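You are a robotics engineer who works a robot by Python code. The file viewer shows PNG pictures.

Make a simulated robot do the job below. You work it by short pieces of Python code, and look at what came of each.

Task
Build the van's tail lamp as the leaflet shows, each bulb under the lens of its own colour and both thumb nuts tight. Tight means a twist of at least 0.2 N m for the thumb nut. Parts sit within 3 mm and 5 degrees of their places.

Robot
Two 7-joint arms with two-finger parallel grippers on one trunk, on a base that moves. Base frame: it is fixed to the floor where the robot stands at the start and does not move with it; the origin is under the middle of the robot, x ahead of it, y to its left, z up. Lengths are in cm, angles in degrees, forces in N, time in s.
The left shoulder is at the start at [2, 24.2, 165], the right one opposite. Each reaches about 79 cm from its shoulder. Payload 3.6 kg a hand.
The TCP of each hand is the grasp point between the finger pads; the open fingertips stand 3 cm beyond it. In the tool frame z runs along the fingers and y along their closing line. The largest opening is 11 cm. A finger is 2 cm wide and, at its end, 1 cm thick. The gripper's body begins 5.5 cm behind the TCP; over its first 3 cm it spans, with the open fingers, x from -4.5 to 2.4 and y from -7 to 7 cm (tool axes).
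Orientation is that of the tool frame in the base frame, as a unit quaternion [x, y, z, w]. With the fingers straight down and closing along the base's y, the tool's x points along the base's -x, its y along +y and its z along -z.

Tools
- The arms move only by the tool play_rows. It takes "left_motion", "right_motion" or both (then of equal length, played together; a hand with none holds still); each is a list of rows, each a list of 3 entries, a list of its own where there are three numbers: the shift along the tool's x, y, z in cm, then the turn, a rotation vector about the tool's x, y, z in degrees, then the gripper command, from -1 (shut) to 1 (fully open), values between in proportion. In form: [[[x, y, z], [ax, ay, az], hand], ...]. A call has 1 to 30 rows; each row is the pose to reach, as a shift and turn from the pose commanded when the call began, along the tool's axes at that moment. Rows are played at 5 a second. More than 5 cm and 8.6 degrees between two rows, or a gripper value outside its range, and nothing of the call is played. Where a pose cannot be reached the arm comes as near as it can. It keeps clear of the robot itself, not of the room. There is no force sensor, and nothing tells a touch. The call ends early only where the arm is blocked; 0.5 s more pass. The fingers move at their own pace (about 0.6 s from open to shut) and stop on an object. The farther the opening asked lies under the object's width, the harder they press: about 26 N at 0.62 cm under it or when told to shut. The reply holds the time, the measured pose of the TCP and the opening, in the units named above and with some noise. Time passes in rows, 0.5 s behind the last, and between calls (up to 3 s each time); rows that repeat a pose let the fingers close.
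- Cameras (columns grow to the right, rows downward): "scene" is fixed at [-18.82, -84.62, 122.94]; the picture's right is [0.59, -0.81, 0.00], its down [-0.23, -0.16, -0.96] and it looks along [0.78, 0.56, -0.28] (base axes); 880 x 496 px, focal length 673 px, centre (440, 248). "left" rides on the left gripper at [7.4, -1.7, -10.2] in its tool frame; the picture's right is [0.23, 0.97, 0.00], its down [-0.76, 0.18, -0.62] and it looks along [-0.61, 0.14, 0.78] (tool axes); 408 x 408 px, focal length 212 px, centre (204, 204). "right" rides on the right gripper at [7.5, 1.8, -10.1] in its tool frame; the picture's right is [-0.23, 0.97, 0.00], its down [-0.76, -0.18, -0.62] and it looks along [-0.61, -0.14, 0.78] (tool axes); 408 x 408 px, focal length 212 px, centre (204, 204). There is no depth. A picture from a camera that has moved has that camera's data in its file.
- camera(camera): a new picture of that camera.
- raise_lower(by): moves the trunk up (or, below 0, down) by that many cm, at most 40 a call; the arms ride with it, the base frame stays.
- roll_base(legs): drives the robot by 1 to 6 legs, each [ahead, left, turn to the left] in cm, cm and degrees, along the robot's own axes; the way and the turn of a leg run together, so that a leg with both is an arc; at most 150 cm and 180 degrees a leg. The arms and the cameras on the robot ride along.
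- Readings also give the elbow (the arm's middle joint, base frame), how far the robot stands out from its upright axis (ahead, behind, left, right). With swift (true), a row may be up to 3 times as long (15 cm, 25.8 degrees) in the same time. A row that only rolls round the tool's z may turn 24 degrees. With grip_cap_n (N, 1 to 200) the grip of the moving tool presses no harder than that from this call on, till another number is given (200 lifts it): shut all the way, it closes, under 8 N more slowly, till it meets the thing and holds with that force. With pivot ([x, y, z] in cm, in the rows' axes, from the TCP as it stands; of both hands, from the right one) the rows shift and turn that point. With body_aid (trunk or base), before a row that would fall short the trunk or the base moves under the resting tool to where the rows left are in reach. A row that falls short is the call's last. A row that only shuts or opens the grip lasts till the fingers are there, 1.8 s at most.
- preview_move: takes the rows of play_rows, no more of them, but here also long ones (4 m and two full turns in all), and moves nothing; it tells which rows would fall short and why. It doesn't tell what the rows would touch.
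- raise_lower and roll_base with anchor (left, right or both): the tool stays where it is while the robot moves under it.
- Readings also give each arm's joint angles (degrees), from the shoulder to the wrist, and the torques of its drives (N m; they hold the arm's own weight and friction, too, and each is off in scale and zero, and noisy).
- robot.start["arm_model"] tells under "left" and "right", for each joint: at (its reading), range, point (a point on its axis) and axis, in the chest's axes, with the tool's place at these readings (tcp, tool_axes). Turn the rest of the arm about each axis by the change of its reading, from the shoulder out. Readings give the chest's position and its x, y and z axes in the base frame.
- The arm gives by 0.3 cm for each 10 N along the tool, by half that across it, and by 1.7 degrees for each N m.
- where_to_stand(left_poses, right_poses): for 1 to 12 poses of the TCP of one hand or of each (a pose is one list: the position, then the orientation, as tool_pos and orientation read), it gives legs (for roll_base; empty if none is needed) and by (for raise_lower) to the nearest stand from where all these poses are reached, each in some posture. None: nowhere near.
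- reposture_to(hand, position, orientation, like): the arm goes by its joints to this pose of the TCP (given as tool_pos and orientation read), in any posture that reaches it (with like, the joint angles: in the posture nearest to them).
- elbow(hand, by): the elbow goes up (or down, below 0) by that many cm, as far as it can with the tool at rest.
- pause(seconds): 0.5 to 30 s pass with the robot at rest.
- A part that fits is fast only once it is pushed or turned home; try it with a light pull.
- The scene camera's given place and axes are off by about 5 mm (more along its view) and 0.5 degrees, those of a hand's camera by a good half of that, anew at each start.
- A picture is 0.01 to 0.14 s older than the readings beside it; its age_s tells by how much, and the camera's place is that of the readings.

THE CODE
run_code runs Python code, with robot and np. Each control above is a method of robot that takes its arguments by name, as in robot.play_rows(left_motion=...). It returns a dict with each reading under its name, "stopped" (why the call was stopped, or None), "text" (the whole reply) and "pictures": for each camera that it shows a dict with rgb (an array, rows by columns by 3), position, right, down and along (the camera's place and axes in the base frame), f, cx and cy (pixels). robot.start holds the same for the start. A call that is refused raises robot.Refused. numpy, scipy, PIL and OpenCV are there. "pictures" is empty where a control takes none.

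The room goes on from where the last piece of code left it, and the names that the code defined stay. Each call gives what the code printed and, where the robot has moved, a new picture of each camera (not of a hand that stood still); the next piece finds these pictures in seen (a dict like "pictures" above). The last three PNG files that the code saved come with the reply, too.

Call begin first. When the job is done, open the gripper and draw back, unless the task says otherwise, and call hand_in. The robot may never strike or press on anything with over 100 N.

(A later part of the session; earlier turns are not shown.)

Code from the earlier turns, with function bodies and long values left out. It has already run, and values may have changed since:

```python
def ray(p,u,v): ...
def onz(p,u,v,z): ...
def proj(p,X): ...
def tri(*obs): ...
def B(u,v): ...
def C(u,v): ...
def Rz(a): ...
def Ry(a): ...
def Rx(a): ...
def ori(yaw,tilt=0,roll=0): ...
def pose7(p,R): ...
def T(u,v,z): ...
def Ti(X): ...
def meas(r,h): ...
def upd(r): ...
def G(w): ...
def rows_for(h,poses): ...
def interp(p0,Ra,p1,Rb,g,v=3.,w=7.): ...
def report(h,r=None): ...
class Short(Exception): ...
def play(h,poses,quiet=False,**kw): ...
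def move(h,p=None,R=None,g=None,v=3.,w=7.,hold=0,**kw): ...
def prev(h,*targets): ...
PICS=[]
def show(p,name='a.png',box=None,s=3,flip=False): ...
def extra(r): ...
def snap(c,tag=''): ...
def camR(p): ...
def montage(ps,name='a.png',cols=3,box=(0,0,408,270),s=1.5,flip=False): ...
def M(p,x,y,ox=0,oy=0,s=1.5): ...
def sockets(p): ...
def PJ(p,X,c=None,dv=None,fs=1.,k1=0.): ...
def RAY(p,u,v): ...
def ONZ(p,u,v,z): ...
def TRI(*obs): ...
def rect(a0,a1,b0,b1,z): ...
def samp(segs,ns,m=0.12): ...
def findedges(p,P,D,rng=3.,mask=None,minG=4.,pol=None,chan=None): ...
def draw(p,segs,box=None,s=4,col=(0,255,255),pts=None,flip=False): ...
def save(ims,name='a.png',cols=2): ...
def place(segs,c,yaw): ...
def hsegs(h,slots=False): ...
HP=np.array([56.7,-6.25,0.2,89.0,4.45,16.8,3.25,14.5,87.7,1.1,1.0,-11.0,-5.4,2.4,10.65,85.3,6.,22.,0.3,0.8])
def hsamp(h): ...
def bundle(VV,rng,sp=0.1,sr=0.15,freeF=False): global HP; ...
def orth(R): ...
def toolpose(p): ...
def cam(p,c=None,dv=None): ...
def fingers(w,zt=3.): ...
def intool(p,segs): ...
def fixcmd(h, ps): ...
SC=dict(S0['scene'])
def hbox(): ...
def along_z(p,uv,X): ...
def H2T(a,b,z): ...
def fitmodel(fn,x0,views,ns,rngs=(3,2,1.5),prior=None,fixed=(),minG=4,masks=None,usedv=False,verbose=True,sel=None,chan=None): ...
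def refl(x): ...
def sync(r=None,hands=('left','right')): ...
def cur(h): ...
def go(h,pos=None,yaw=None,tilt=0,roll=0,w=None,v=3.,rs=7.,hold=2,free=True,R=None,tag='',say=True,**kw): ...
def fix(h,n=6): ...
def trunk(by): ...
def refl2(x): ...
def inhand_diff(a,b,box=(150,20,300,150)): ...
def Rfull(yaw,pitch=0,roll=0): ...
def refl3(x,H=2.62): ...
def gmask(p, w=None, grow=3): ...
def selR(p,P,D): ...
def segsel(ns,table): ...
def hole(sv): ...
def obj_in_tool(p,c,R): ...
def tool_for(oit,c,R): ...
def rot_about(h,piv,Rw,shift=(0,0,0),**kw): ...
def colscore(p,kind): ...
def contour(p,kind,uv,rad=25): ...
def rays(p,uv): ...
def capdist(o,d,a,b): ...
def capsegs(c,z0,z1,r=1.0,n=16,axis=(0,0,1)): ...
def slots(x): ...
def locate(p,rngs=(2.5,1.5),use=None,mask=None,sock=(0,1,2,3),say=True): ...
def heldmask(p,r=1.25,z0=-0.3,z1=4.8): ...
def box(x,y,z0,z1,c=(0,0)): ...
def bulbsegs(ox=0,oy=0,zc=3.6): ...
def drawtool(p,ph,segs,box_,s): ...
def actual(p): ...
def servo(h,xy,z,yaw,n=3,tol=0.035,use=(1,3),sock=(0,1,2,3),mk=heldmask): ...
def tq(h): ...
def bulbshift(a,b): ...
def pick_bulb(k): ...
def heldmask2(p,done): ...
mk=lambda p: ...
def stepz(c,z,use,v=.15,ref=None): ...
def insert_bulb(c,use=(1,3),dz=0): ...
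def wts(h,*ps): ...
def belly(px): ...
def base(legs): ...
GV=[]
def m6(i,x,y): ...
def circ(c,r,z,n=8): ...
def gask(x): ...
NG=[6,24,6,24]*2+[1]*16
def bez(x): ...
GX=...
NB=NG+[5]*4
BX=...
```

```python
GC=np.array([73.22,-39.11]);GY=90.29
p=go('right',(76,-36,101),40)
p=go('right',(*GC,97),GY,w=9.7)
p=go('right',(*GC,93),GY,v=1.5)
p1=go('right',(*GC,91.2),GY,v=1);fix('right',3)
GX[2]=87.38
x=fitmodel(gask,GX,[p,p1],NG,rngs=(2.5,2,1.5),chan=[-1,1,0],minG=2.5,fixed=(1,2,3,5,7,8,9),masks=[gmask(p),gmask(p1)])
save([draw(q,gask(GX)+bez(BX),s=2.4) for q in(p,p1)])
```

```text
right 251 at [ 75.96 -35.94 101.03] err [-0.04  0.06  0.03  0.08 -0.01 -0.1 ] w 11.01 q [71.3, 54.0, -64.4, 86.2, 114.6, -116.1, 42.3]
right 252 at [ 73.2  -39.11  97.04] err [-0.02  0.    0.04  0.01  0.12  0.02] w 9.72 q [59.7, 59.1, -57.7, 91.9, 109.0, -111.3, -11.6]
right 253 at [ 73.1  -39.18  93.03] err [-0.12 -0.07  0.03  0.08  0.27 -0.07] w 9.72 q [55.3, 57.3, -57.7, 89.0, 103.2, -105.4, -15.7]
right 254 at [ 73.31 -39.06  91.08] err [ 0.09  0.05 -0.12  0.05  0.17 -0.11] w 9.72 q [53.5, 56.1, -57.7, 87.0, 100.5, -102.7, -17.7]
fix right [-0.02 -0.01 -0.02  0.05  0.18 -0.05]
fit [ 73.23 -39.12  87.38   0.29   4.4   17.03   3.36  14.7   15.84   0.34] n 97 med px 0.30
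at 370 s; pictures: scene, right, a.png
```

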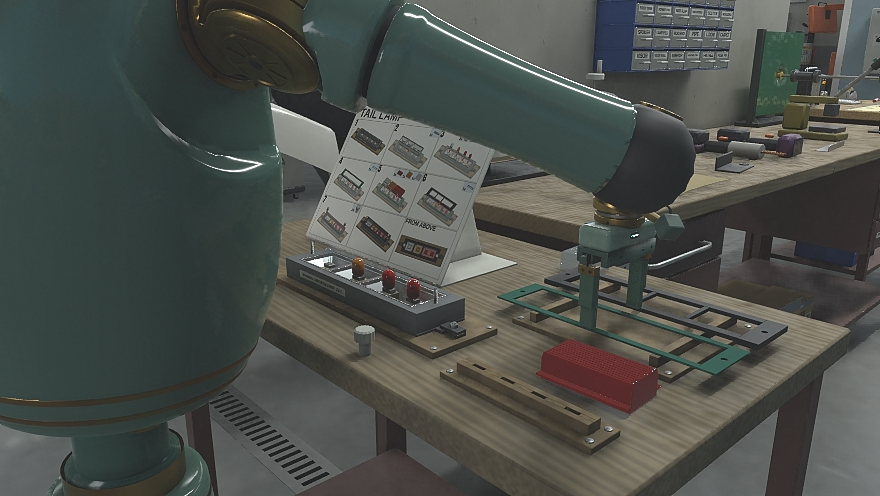

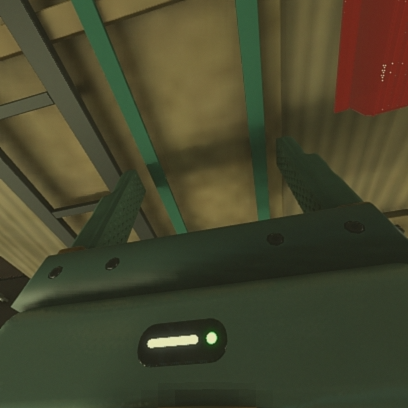

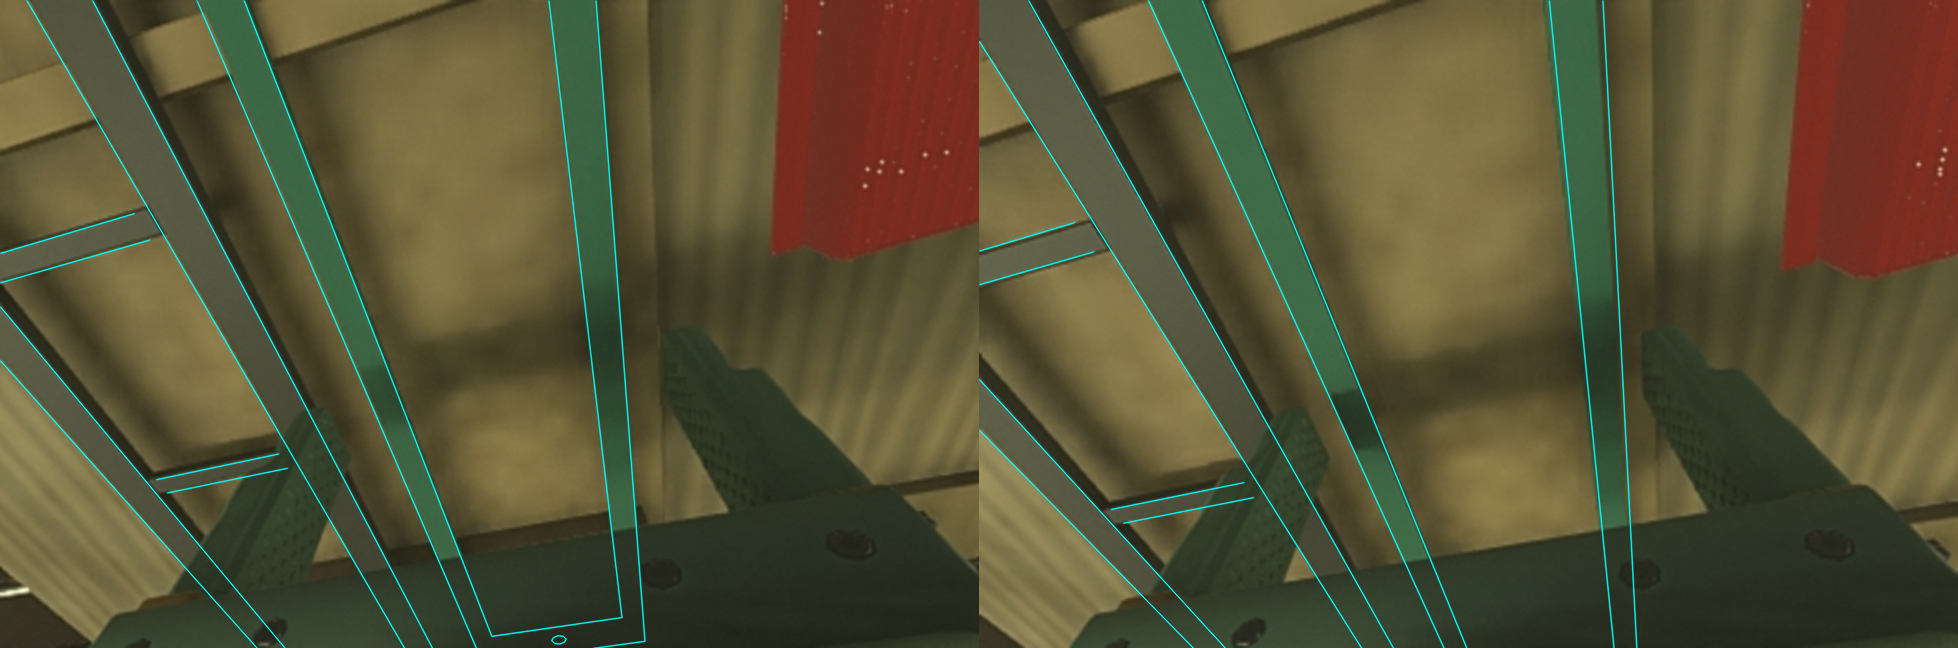

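```python
p0=go('right',(*GC,89.1),GY,v=.6,free=False)
p1=go('right',w=0,hold=3,free=False,grip_cap_n=15)
p2=go('right',(*GC,89.5),v=.15,free=False)
s2=snap('scene')
if p2['w']>8.5:
    p3=go('right',(*GC,91.5),v=.5,free=False);s3=snap('scene')
save([draw(s2,gask(GX)[:4],(490,255,800,385),6),draw(s3,gask(GX+np.r_[0,0,2.4,np.zeros(7)])[:4],(490,255,800,385),6)],cols=1)
```

```text
right 255 at [ 73.28 -39.06  89.08] err [ 0.06  0.05 -0.02 -0.01  0.07 -0.04] w 9.72 q [51.7, 54.6, -57.7, 84.7, 97.8, -99.8, -20.0]
right 256 at [ 73.3  -39.11  89.11] err [ 0.08 -0.    0.01 -0.11 -0.23  0.12] w 8.73 q [51.6, 54.8, -57.7, 85.1, 97.4, -99.5, -20.0]
right 257 at [ 73.26 -39.12  89.46] err [ 0.04 -0.01 -0.04 -0.09 -0.24  0.06] w 8.73 q [51.9, 55.2, -57.6, 85.6, 97.8, -99.9, -19.6]
right 259 at [ 73.26 -39.1   91.43] err [ 0.04  0.01 -0.07 -0.15 -0.21  0.12] w 8.73 q [53.6, 56.6, -57.5, 88.0, 100.4, -102.7, -17.4]
at 376 s; pictures: scene, right, a.png
```

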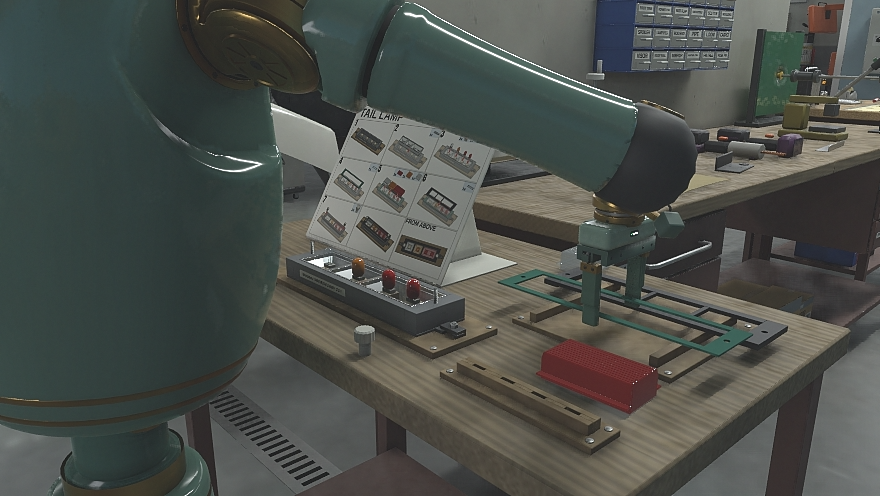

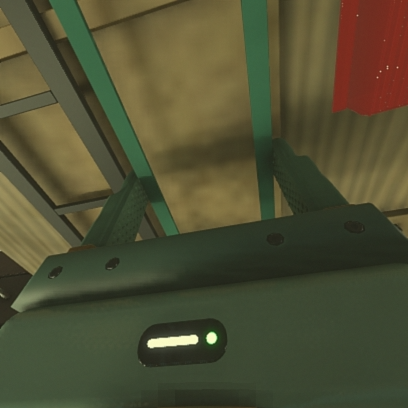

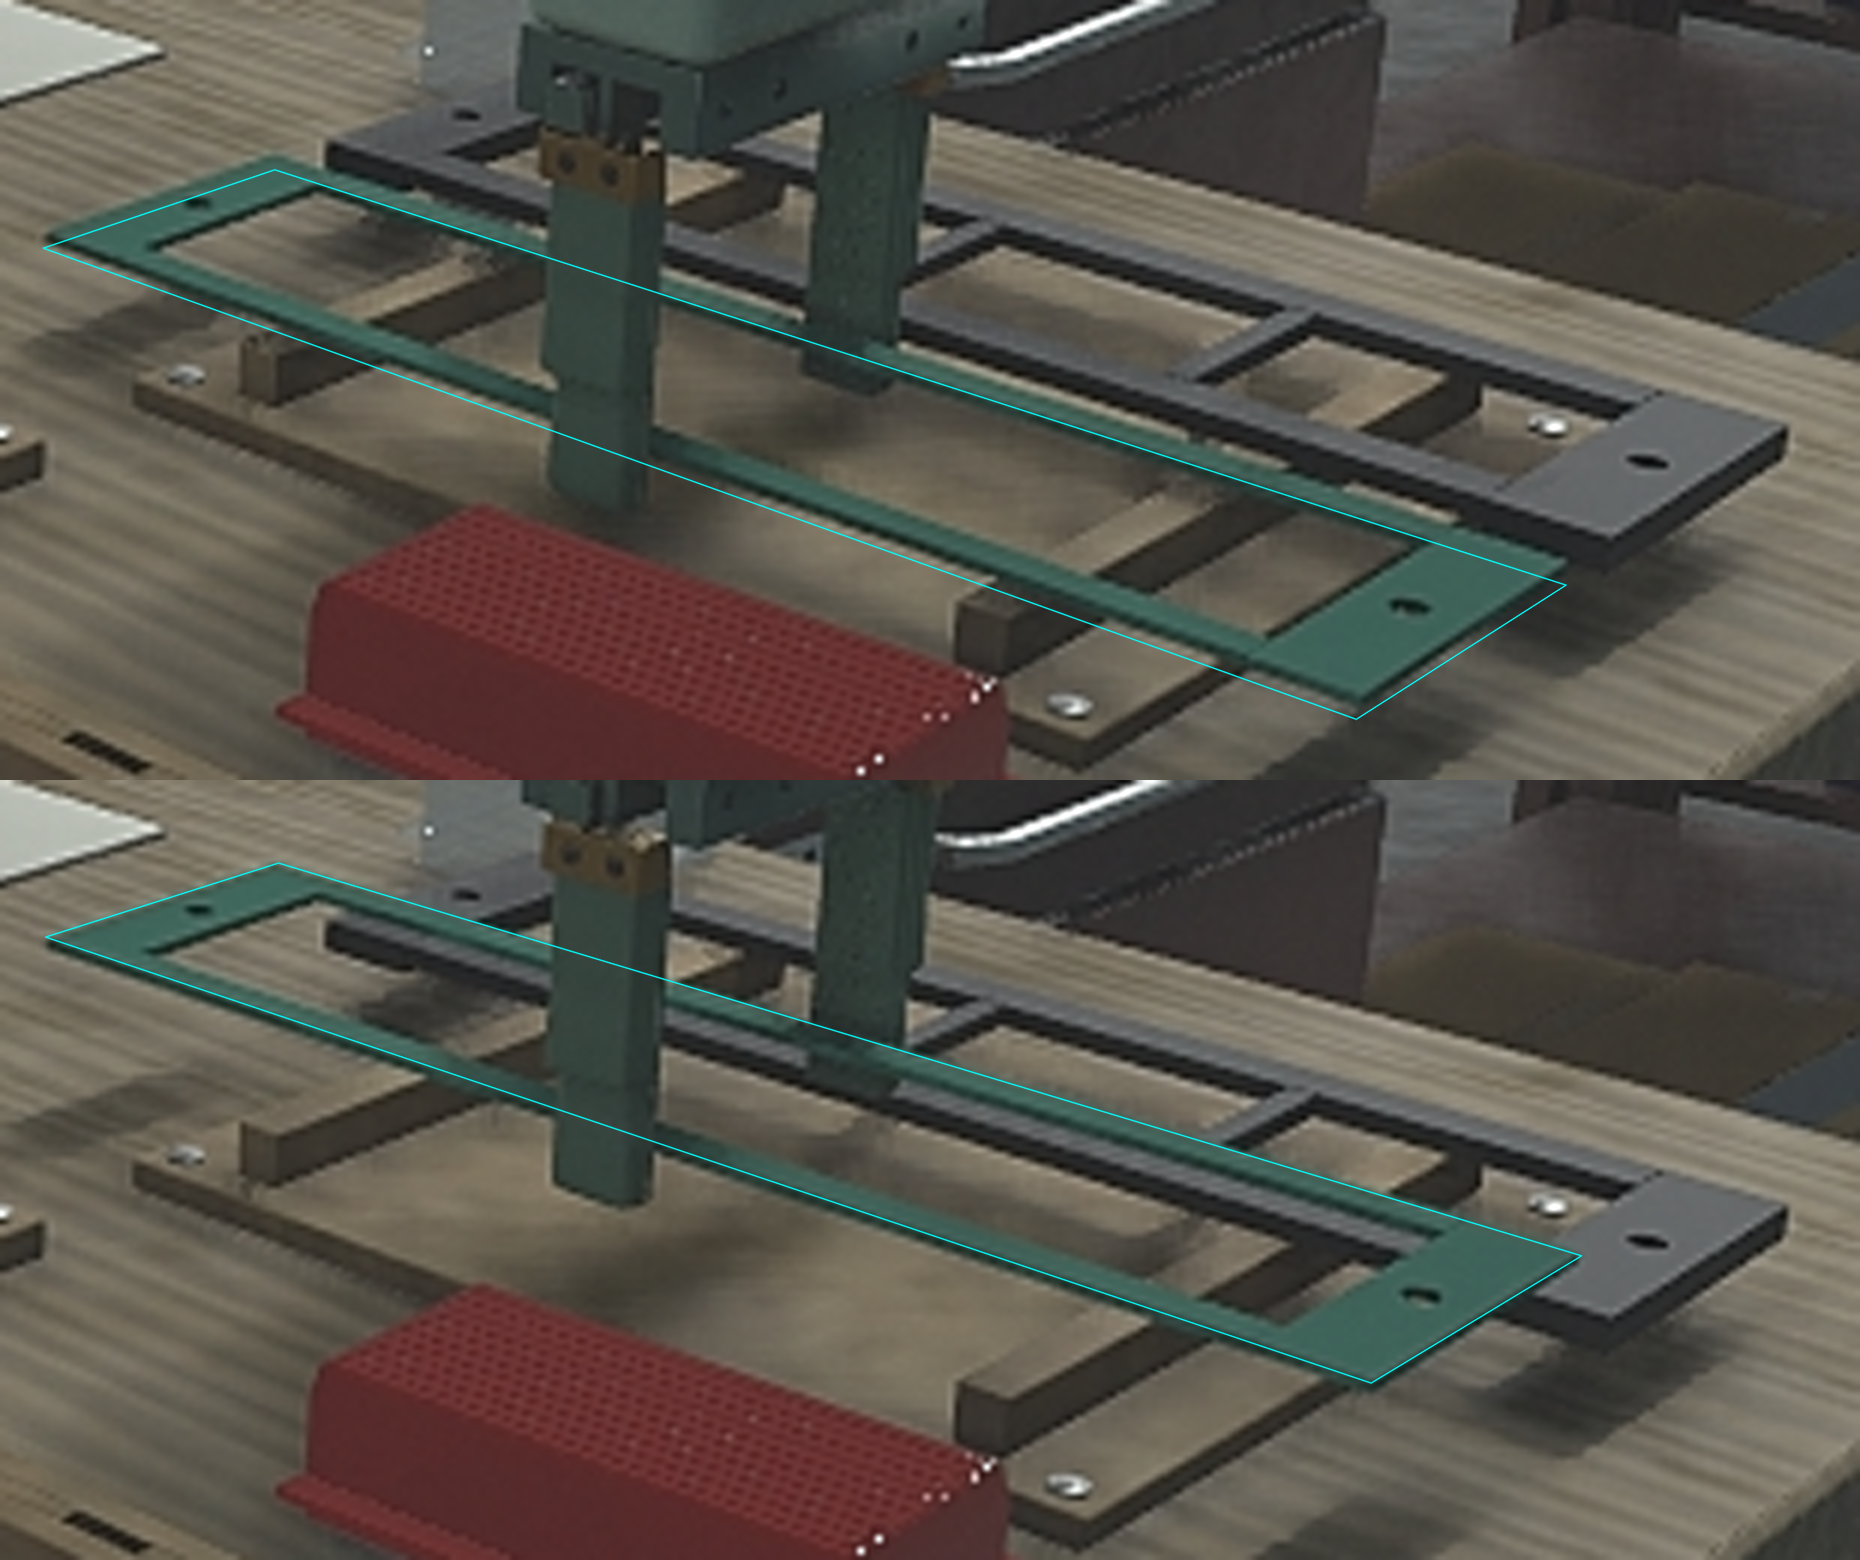

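```python
pG=p3
go('right',(*GC,97),v=1.5)
go('right',(56.6,-38,97),v=2)
pr=go('right',(HP[0],HP[1],96.5),90+HP[2],v=2.5);fix('right',2)
pr=go('right',(HP[0],HP[1],94.3),90+HP[2],v=1)
go('left',(52,20,104),0)
pl=go('left',(61.3,12.5,100),0)
pS=snap('scene')
STUD=[H2T(0,-15.78,91.45),H2T(0,15.78,91.45)];print(STUD)
def gask6(x):
    u,v,z,yaw,pitch,roll=x
    S=gask([0,0,0,0,4.40,16.92,3.38,14.62,15.78,.35]);R=Rz(yaw)@Rx(pitch)@Ry(roll);c=np.array([u,v,z])
    return [(R@a+c,R@b+c) for a,b in S]
t=actual(pr);X0=np.array([t[0],t[1],t[2]-1.72,HP[2],0,0])
def studsegs(): return sum([circ(s[:2],.25,91.45)+circ(s[:2],.25,89.26) for s in STUD],[])
save([draw(pr,gask6(X0)+hsegs(HP)[:4],s=2.4),draw(pl,gask6(X0)+hsegs(HP)[:4]+studsegs(),s=2.4)])
save(draw(pS,gask6(X0)+studsegs(),(275,215,485,340),9),'b.png')
```

```text
right 261 at [ 73.17 -39.02  96.99] err [-0.05  0.09 -0.01 -0.01 -0.23  0.04] w 8.73 q [59.5, 59.3, -57.7, 92.3, 108.5, -110.9, -11.5]
right 262 at [ 56.55 -38.04  96.93] err [-0.05 -0.04 -0.07 -0.   -0.26  0.  ] w 8.73 q [48.2, 78.6, -60.5, 132.2, 102.9, -100.1, 7.9]
right 263 at [56.4  -6.11 96.52] err [-0.19  0.09  0.02  0.07 -0.25 -0.07] w 8.73 q [68.2, 16.8, -77.5, 102.6, 107.7, -123.0, 48.3]
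fix right [-0.12  0.02 -0.03  0.03 -0.25 -0.03]
right 264 at [56.59 -6.14 94.3 ] err [ 0.    0.06  0.    0.01 -0.31 -0.05] w 8.73 q [65.1, 16.7, -77.5, 100.8, 103.3, -121.0, 45.2]
left 265 at [ 52.02  20.16 104.  ] err [ 0.02  0.16  0.    0.09 -0.11 -0.06] w 11.02 q [75.6, 52.0, -70.4, 114.5, 122.6, -122.0, 86.7]
left 266 at [61.34 12.54 99.94] err [ 0.04  0.04 -0.06  0.03 -0.   -0.14] w 11.02 q [74.2, 29.5, -72.2, 91.9, 112.9, -120.3, 84.3]
[array([ 56.68, -21.98,  91.45]), array([56.51,  9.58, 91.45])]
at 387 s; pictures: scene, right, left, a.png, b.png
```

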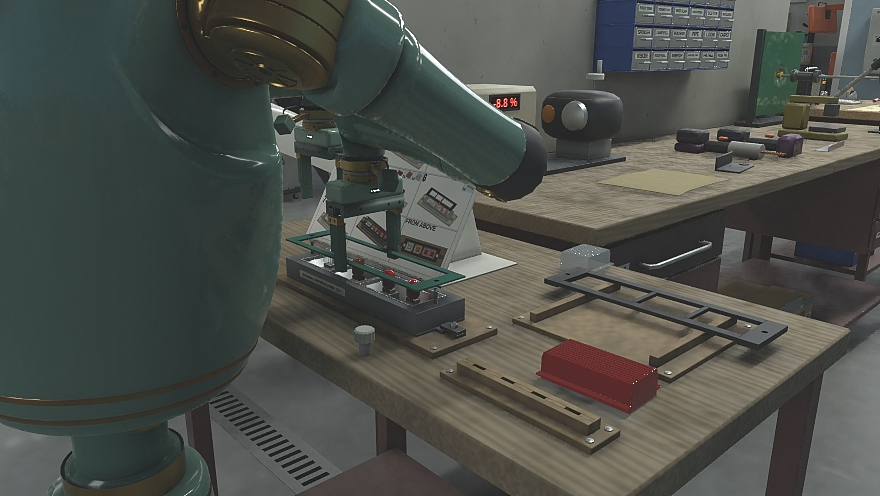

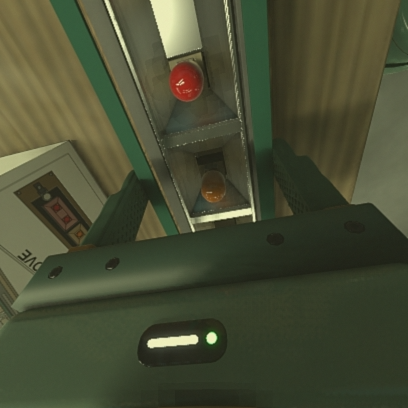

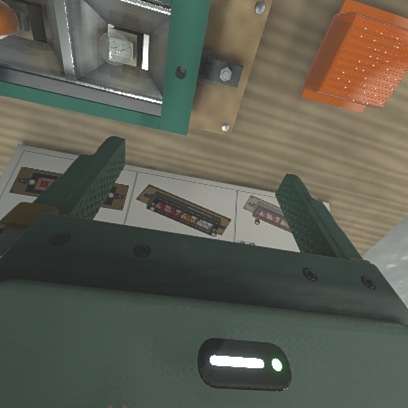

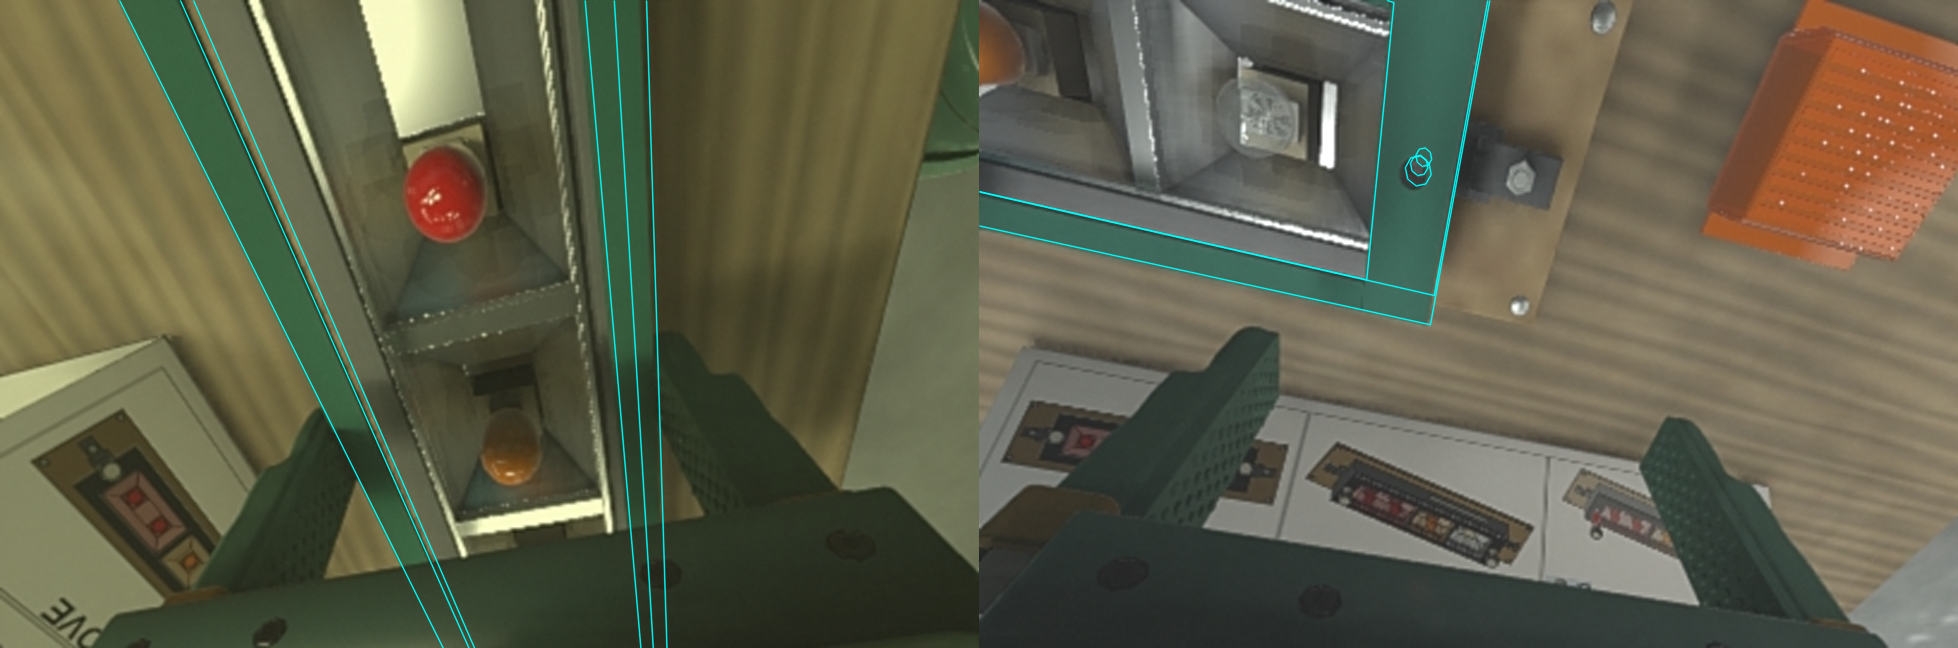

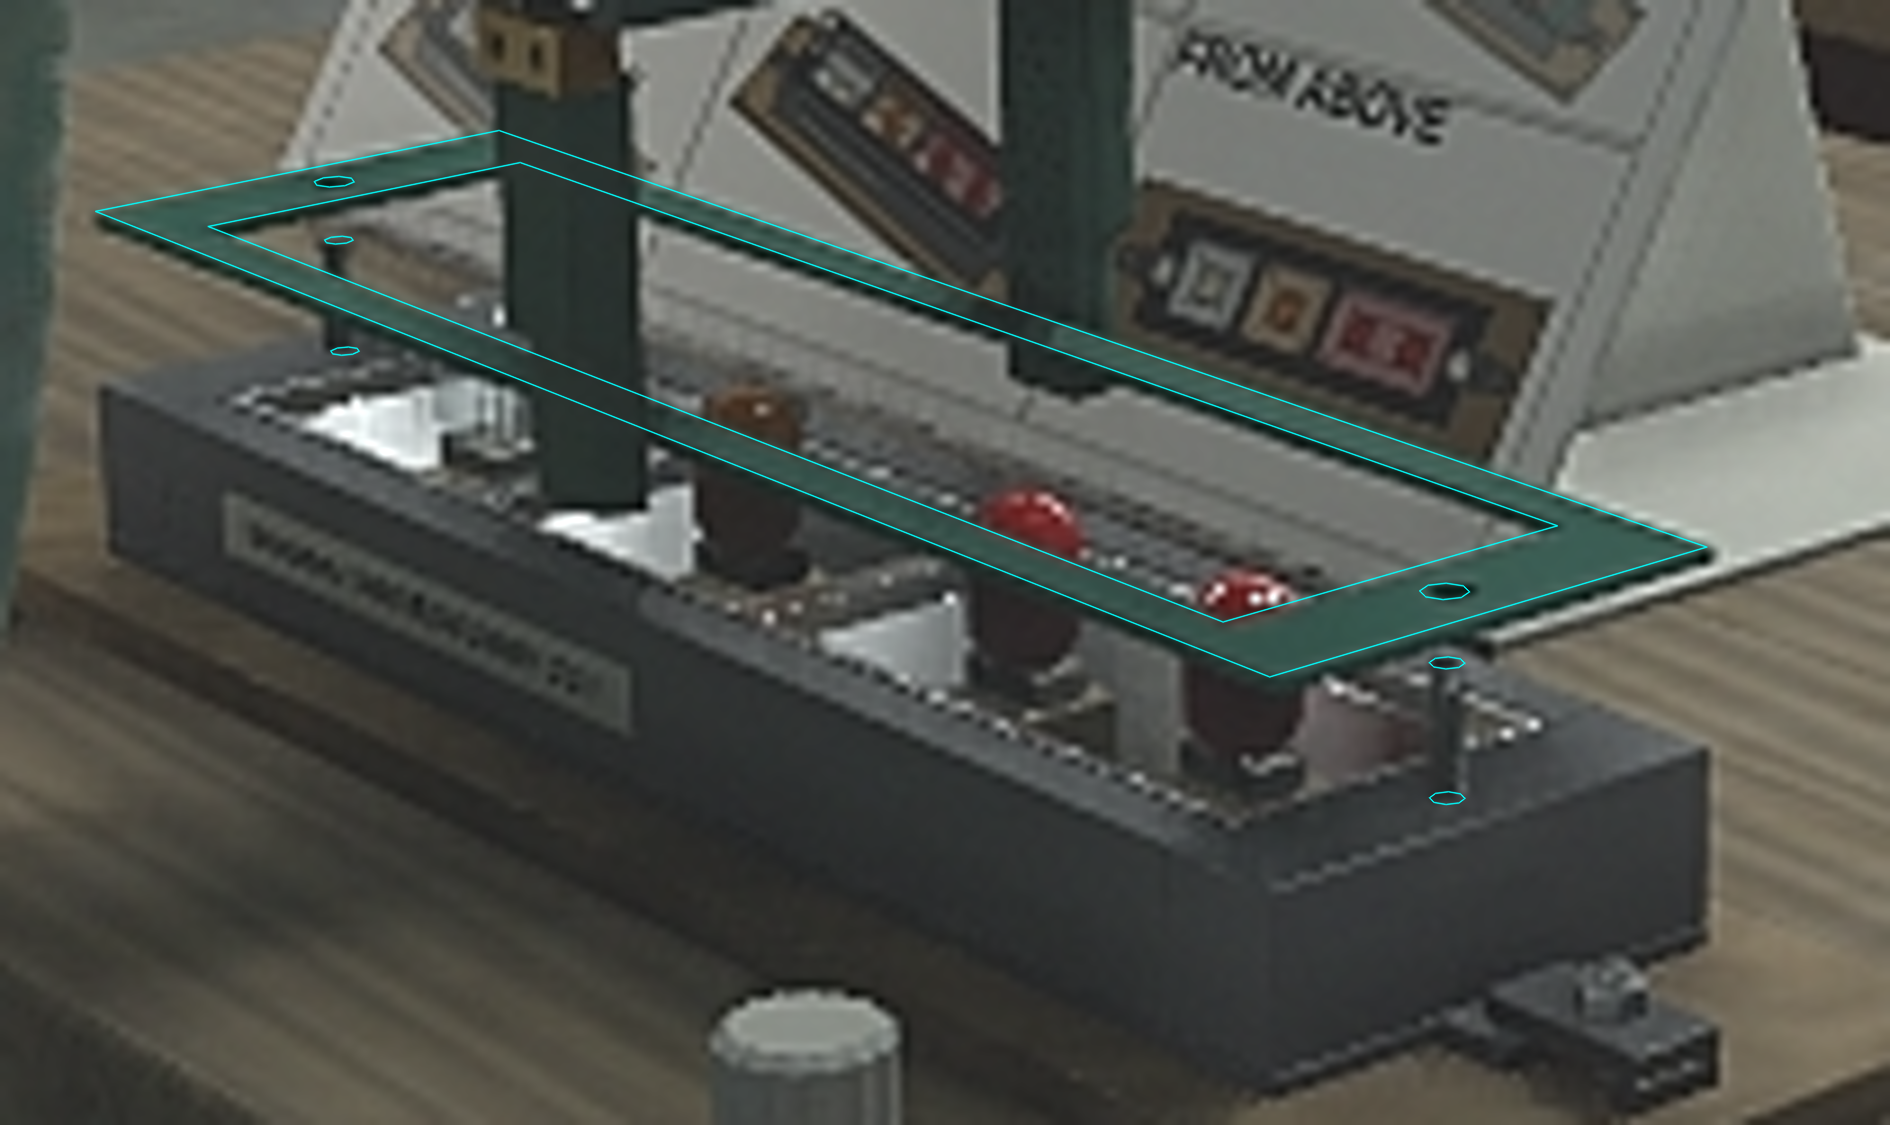

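```python
pr=go('right',(HP[0],HP[1]-0.03,93.7),90+HP[2],v=.4,hold=3)
pl=snap('left');pS=snap('scene')
def gsel(p,P,D):
    ids=np.concatenate([[i]*n for i,n in enumerate(NG)])
    if p['cam']=='scene': return np.isin(ids,[1,2,4,7,8,9,10,11,12,13,14,15])&~((P[:,1]>-8)&(P[:,1]<2.5))
    if p['cam']=='right': return np.isin(ids,[1,3,5,7])
    return np.isin(ids,[1,2,5,6]+list(range(16,24)))
locate(pl,use=[26],sock=(3,))
def gfit(pr,pl,pS,X0):
    X=fitmodel(gask6,X0,[pr,pl,pS],NG,rngs=(2.5,2,1.5),chan=[-1,1,0],minG=2,sel=gsel,masks=[gmask(pr),gmask(pl),None],prior=[1,1,.2,1,.5,.3])
    R=Rz(X[3])@Rx(X[4])@Ry(X[5])
    print('hole-stud R',X[:3]+R@[0,-15.78,0]-STUD[0],'L',X[:3]+R@[0,15.78,0]-STUD[1]);return X
t=actual(pr);X0=np.array([t[0],t[1],t[2]-1.72,HP[2],0,0])
X1=gfit(pr,pl,pS,X0)
save([draw(pl,gask6(X1)+studsegs(),(155,45,205,95),12),draw(pl,[],(155,45,205,95),12),draw(pS,[],(415,270,465,320),12)],cols=3)
save(draw(pS,gask6(X1)+studsegs(),(275,215,485,340),9),'b.png')
```

```text
right 268 at [56.68 -6.2  93.68] err [ 0.09  0.03 -0.02  0.01 -0.15 -0.04] w 8.73 q [64.3, 16.7, -77.5, 100.3, 102.1, -120.4, 44.2]
locate 269 [-0.07  0.07 -0.02] 28 0.17 tool [61.28 12.62 99.91]
fit [56.72 -6.19 91.88  0.62 -0.06  0.25] n 127 med px 0.29
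hole-stud R [0.22 0.01 0.45] L [0.04 0.01 0.42]
at 388 s; pictures: scene, right, a.png, b.png
```

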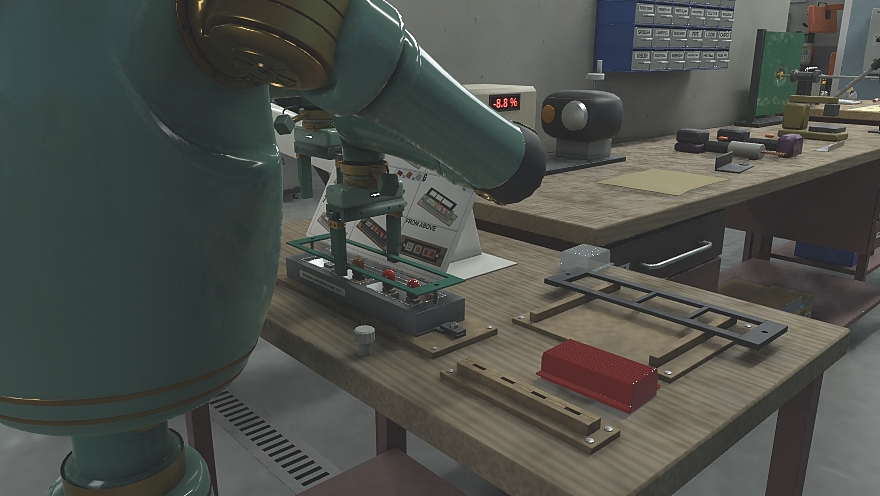

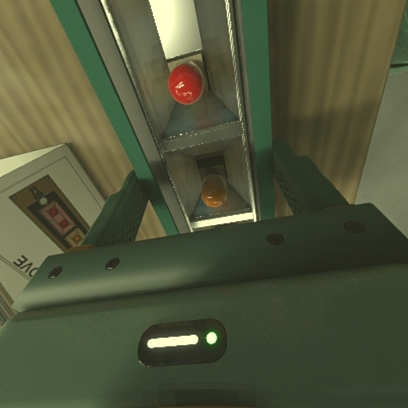

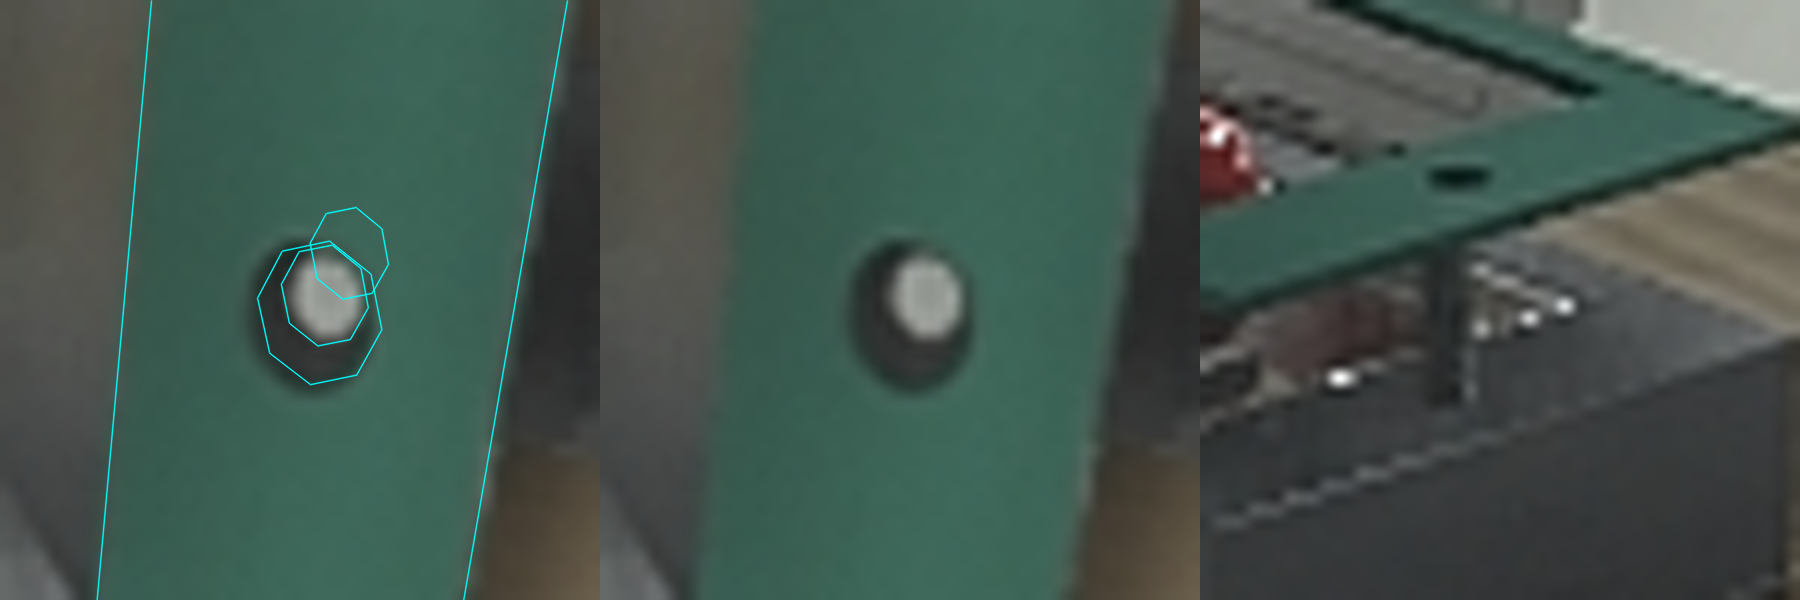

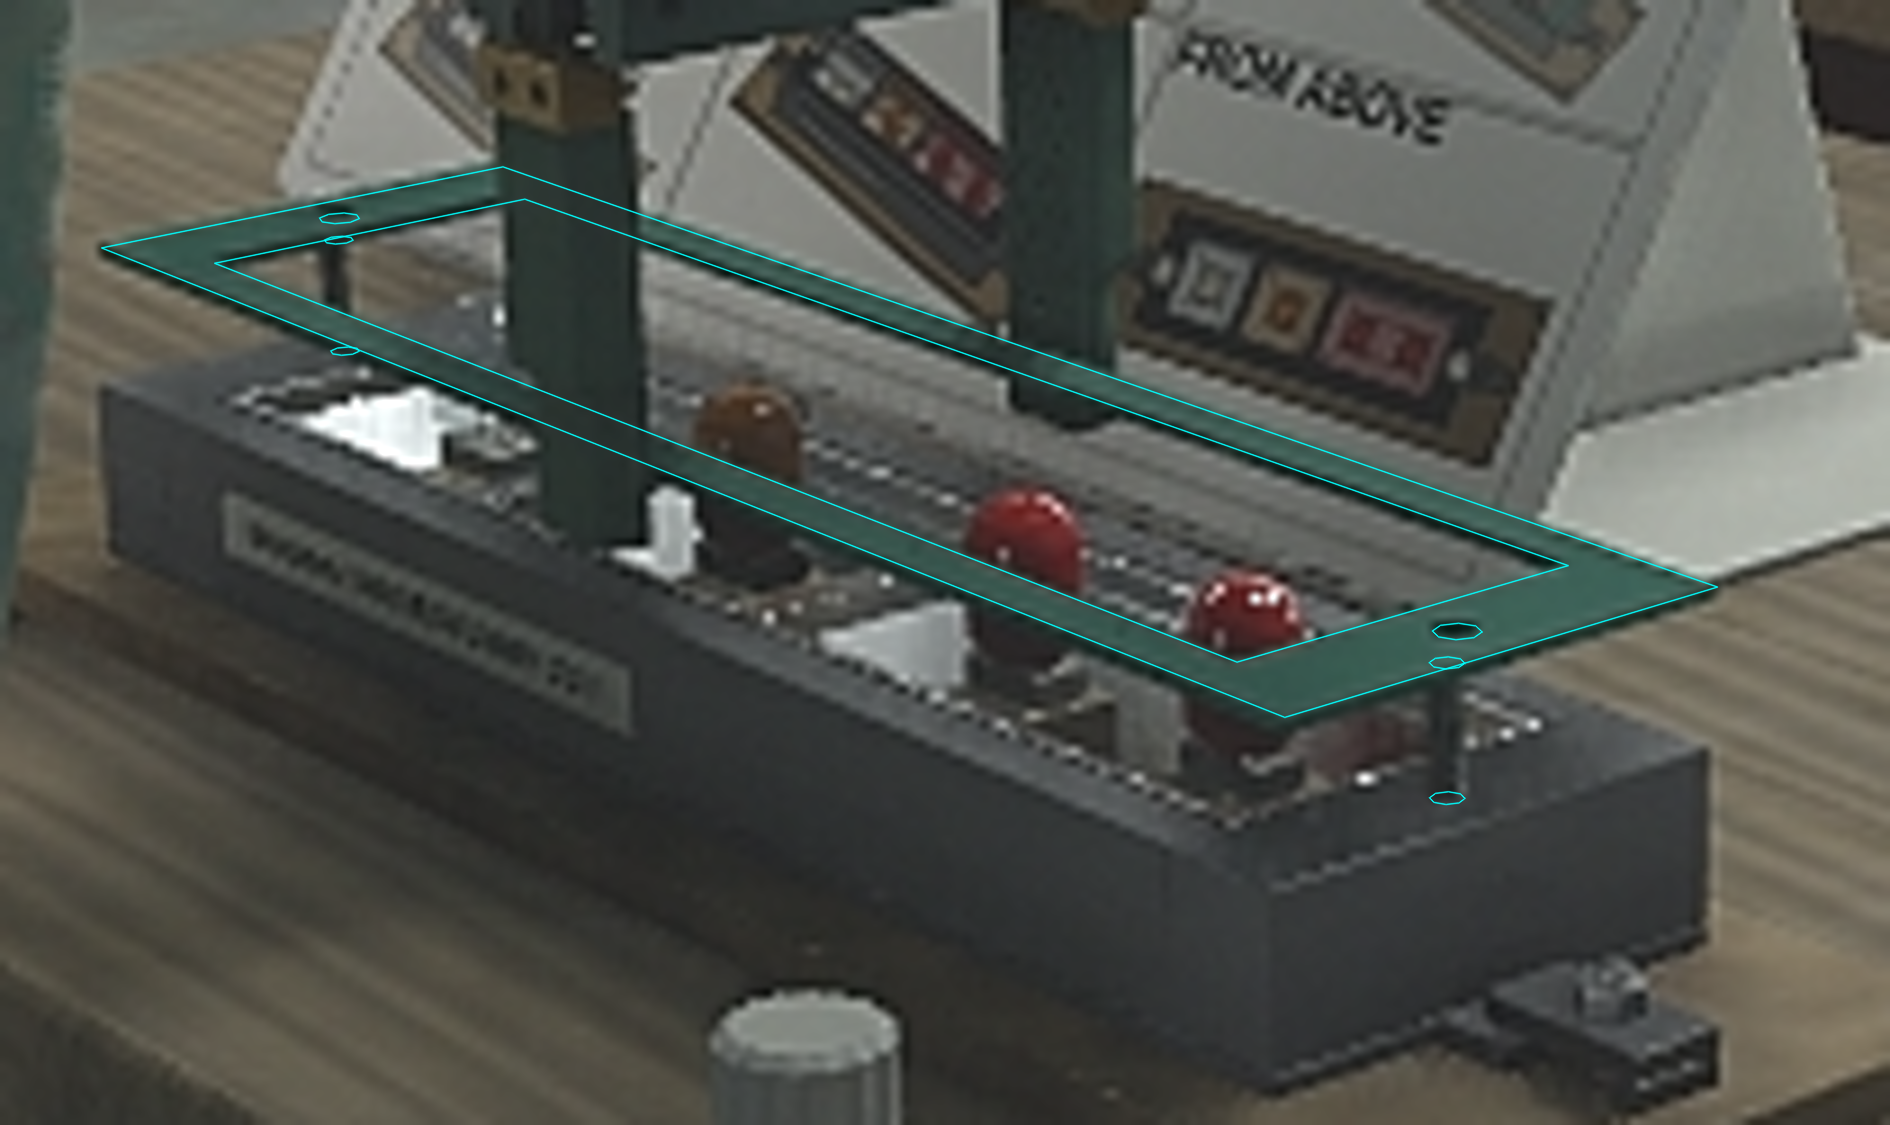

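```python
dvl=pl['dv']
pc,Rc=cur('right')
pr=go('right',pc+[-0.11,0.02,0.15],R=Rz(-0.3)@Rc,hold=2)
pr=go('right',pc+[-0.11,0.02,0.0],R=Rz(-0.3)@Rc,hold=3)
pl=snap('left');pS=snap('scene');pl['dv']=dvl;pl['tp']=PICS[269]['tp']
X2=gfit(pr,pl,pS,X1+[-.11,0,0,-.3,0,0])
save([draw(pl,gask6(X2)+studsegs(),(155,45,205,95),12),draw(pl,[],(155,45,205,95),12),draw(pS,[],(415,270,465,320),12)],cols=3)
```

```text
right 271 at [56.45 -6.23 93.83] err [-0.03 -0.02 -0.02 -0.09 -0.25  0.25] w 8.73 q [64.5, 16.7, -77.7, 100.8, 102.4, -120.5, 44.9]
right 272 at [56.41 -6.25 93.73] err [-0.07 -0.05  0.03 -0.06 -0.34  0.34] w 8.73 q [64.3, 16.8, -77.7, 100.7, 102.1, -120.3, 44.6]
fit [56.48 -6.2  91.9   0.55 -0.03  0.25] n 126 med px 0.21
hole-stud R [-0.04 -0.01  0.46] L [-0.18 -0.01  0.45]
at 391 s; pictures: scene, a.png
```

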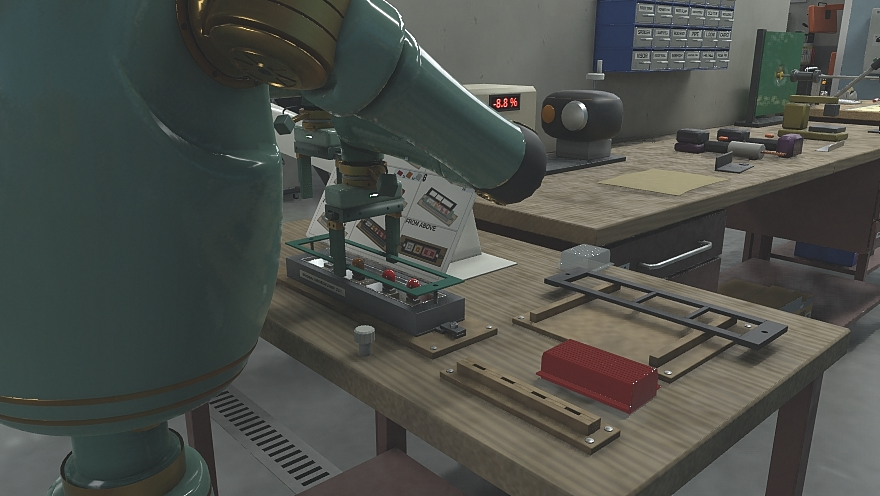

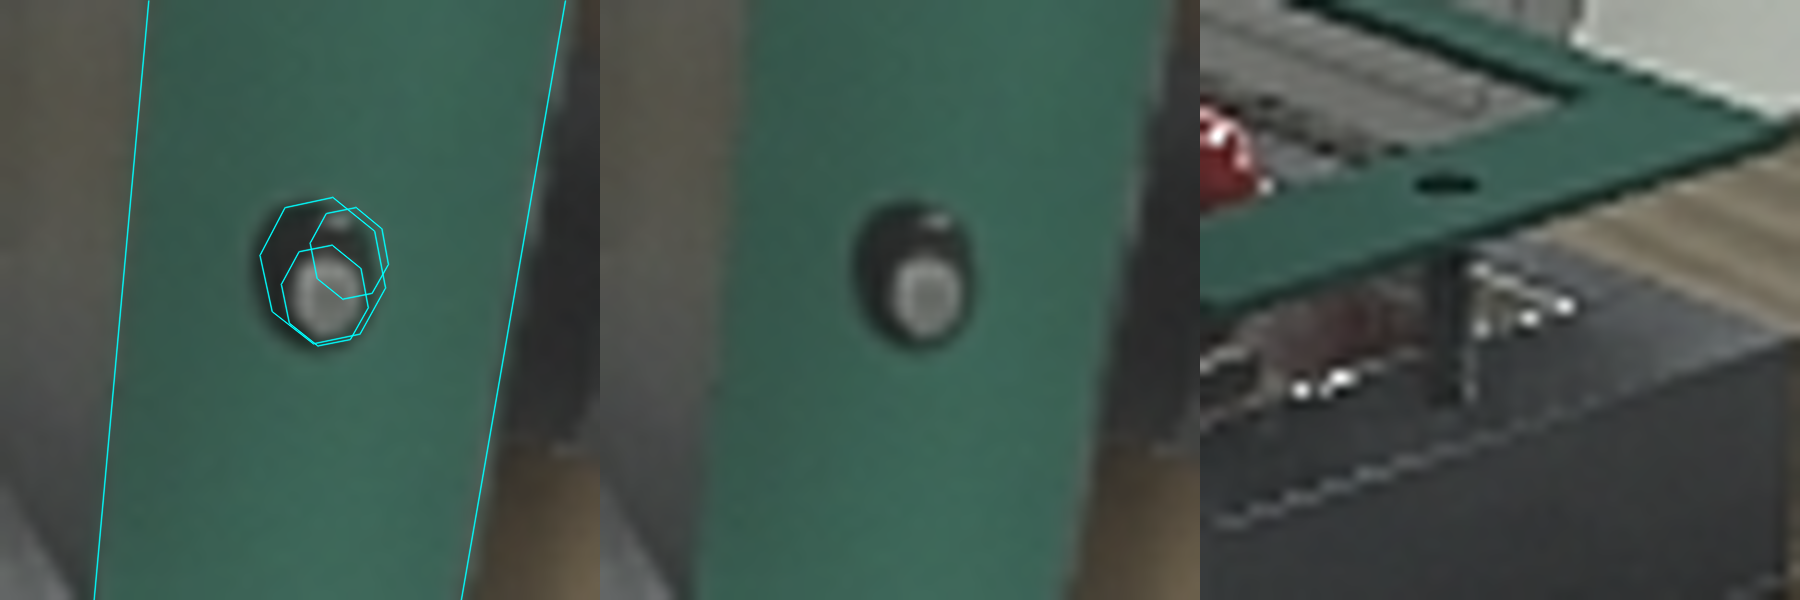

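```python
def gfit(pr,pl,pS,X0):
    X=fitmodel(gask6,X0,[pr,pl,pS],NG,rngs=(2.5,2,1.5),chan=[-1,1,0],minG=2,sel=gsel,masks=[gmask(pr),gmask(pl),None],prior=[1,1,.2,1,.5,.3],verbose=False)
    R=Rz(X[3])@Rx(X[4])@Ry(X[5]);eR=X[:3]+R@[0,-15.78,0]-STUD[0];eL=X[:3]+R@[0,15.78,0]-STUD[1]
    print(X,'hole-stud R',eR,'L',eL);return X,eR,eL
def look3():
    pl=snap('left');pS=snap('scene');pl['dv']=dvl;pl['tp']=tpl;return pl,pS
tpl=PICS[269]['tp']
X,eR,eL=gfit(pr,pl,pS,X2)
for it in range(5):
    if max(np.abs(eR[:2]).max(),np.abs(eL[:2]).max())<0.07: break
    e=(eR+eL)/2;pc,Rc=cur('right');dyaw=-(X[3]-HP[2])
    pr=go('right',pc+[-0.6*e[0],-0.6*(e[1]-0.03),0],R=Rz(0.8*dyaw)@Rc,hold=4)
    pl,pS=look3();X,eR,eL=gfit(pr,pl,pS,X)
save([draw(pl,gask6(X)+studsegs(),(155,45,205,95),12),draw(pl,[],(155,45,205,95),12),draw(pS,[],(415,270,465,320),12)],cols=3)
```

```text
[56.48 -6.2  91.9   0.55 -0.03  0.24] hole-stud R [-0.04 -0.01  0.46] L [-0.18 -0.01  0.45]
right 275 at [56.47 -6.23 93.82] err [-0.08 -0.05  0.12 -0.1  -0.23  0.04] w 8.73 q [64.4, 16.7, -77.7, 100.6, 102.2, -120.3, 45.1]
[56.53 -6.18 91.97  0.15 -0.01  0.13] hole-stud R [-0.1   0.02  0.52] L [-0.01  0.02  0.52]
right 278 at [56.48 -6.22 93.67] err [-0.1  -0.04 -0.03 -0.14 -0.21 -0.05] w 8.73 q [64.3, 16.7, -77.7, 100.5, 102.1, -120.3, 44.9]
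[56.56 -6.16 91.88  0.   -0.01  0.4 ] hole-stud R [-0.12  0.03  0.43] L [0.05 0.03 0.43]
right 281 at [56.54 -6.19 93.67] err [-0.07 -0.01 -0.03 -0.1  -0.21  0.26] w 8.73 q [64.4, 16.6, -77.6, 100.4, 102.2, -120.3, 44.3]
[56.62 -6.14 91.9   0.5  -0.09  0.68] hole-stud R [0.08 0.06 0.47] L [-0.03  0.06  0.42]
right 284 at [56.54 -6.19 93.66] err [-0.05  0.   -0.04 -0.11 -0.21  0.4 ] w 8.73 q [64.4, 16.6, -77.6, 100.4, 102.2, -120.3, 44.3]
[56.62 -6.15 91.89  0.49 -0.09  0.82] hole-stud R [0.08 0.05 0.47] L [-0.02  0.05  0.42]
right 287 at [56.54 -6.19 93.66] err [-0.04  0.02 -0.04 -0.1  -0.2   0.55] w 8.73 q [64.4, 16.6, -77.6, 100.4, 102.2, -120.3, 44.3]
[56.62 -6.14 91.89  0.49 -0.09  0.94] hole-stud R [0.08 0.05 0.47] L [-0.02  0.05  0.41]
at 396 s; pictures: scene, a.png
```

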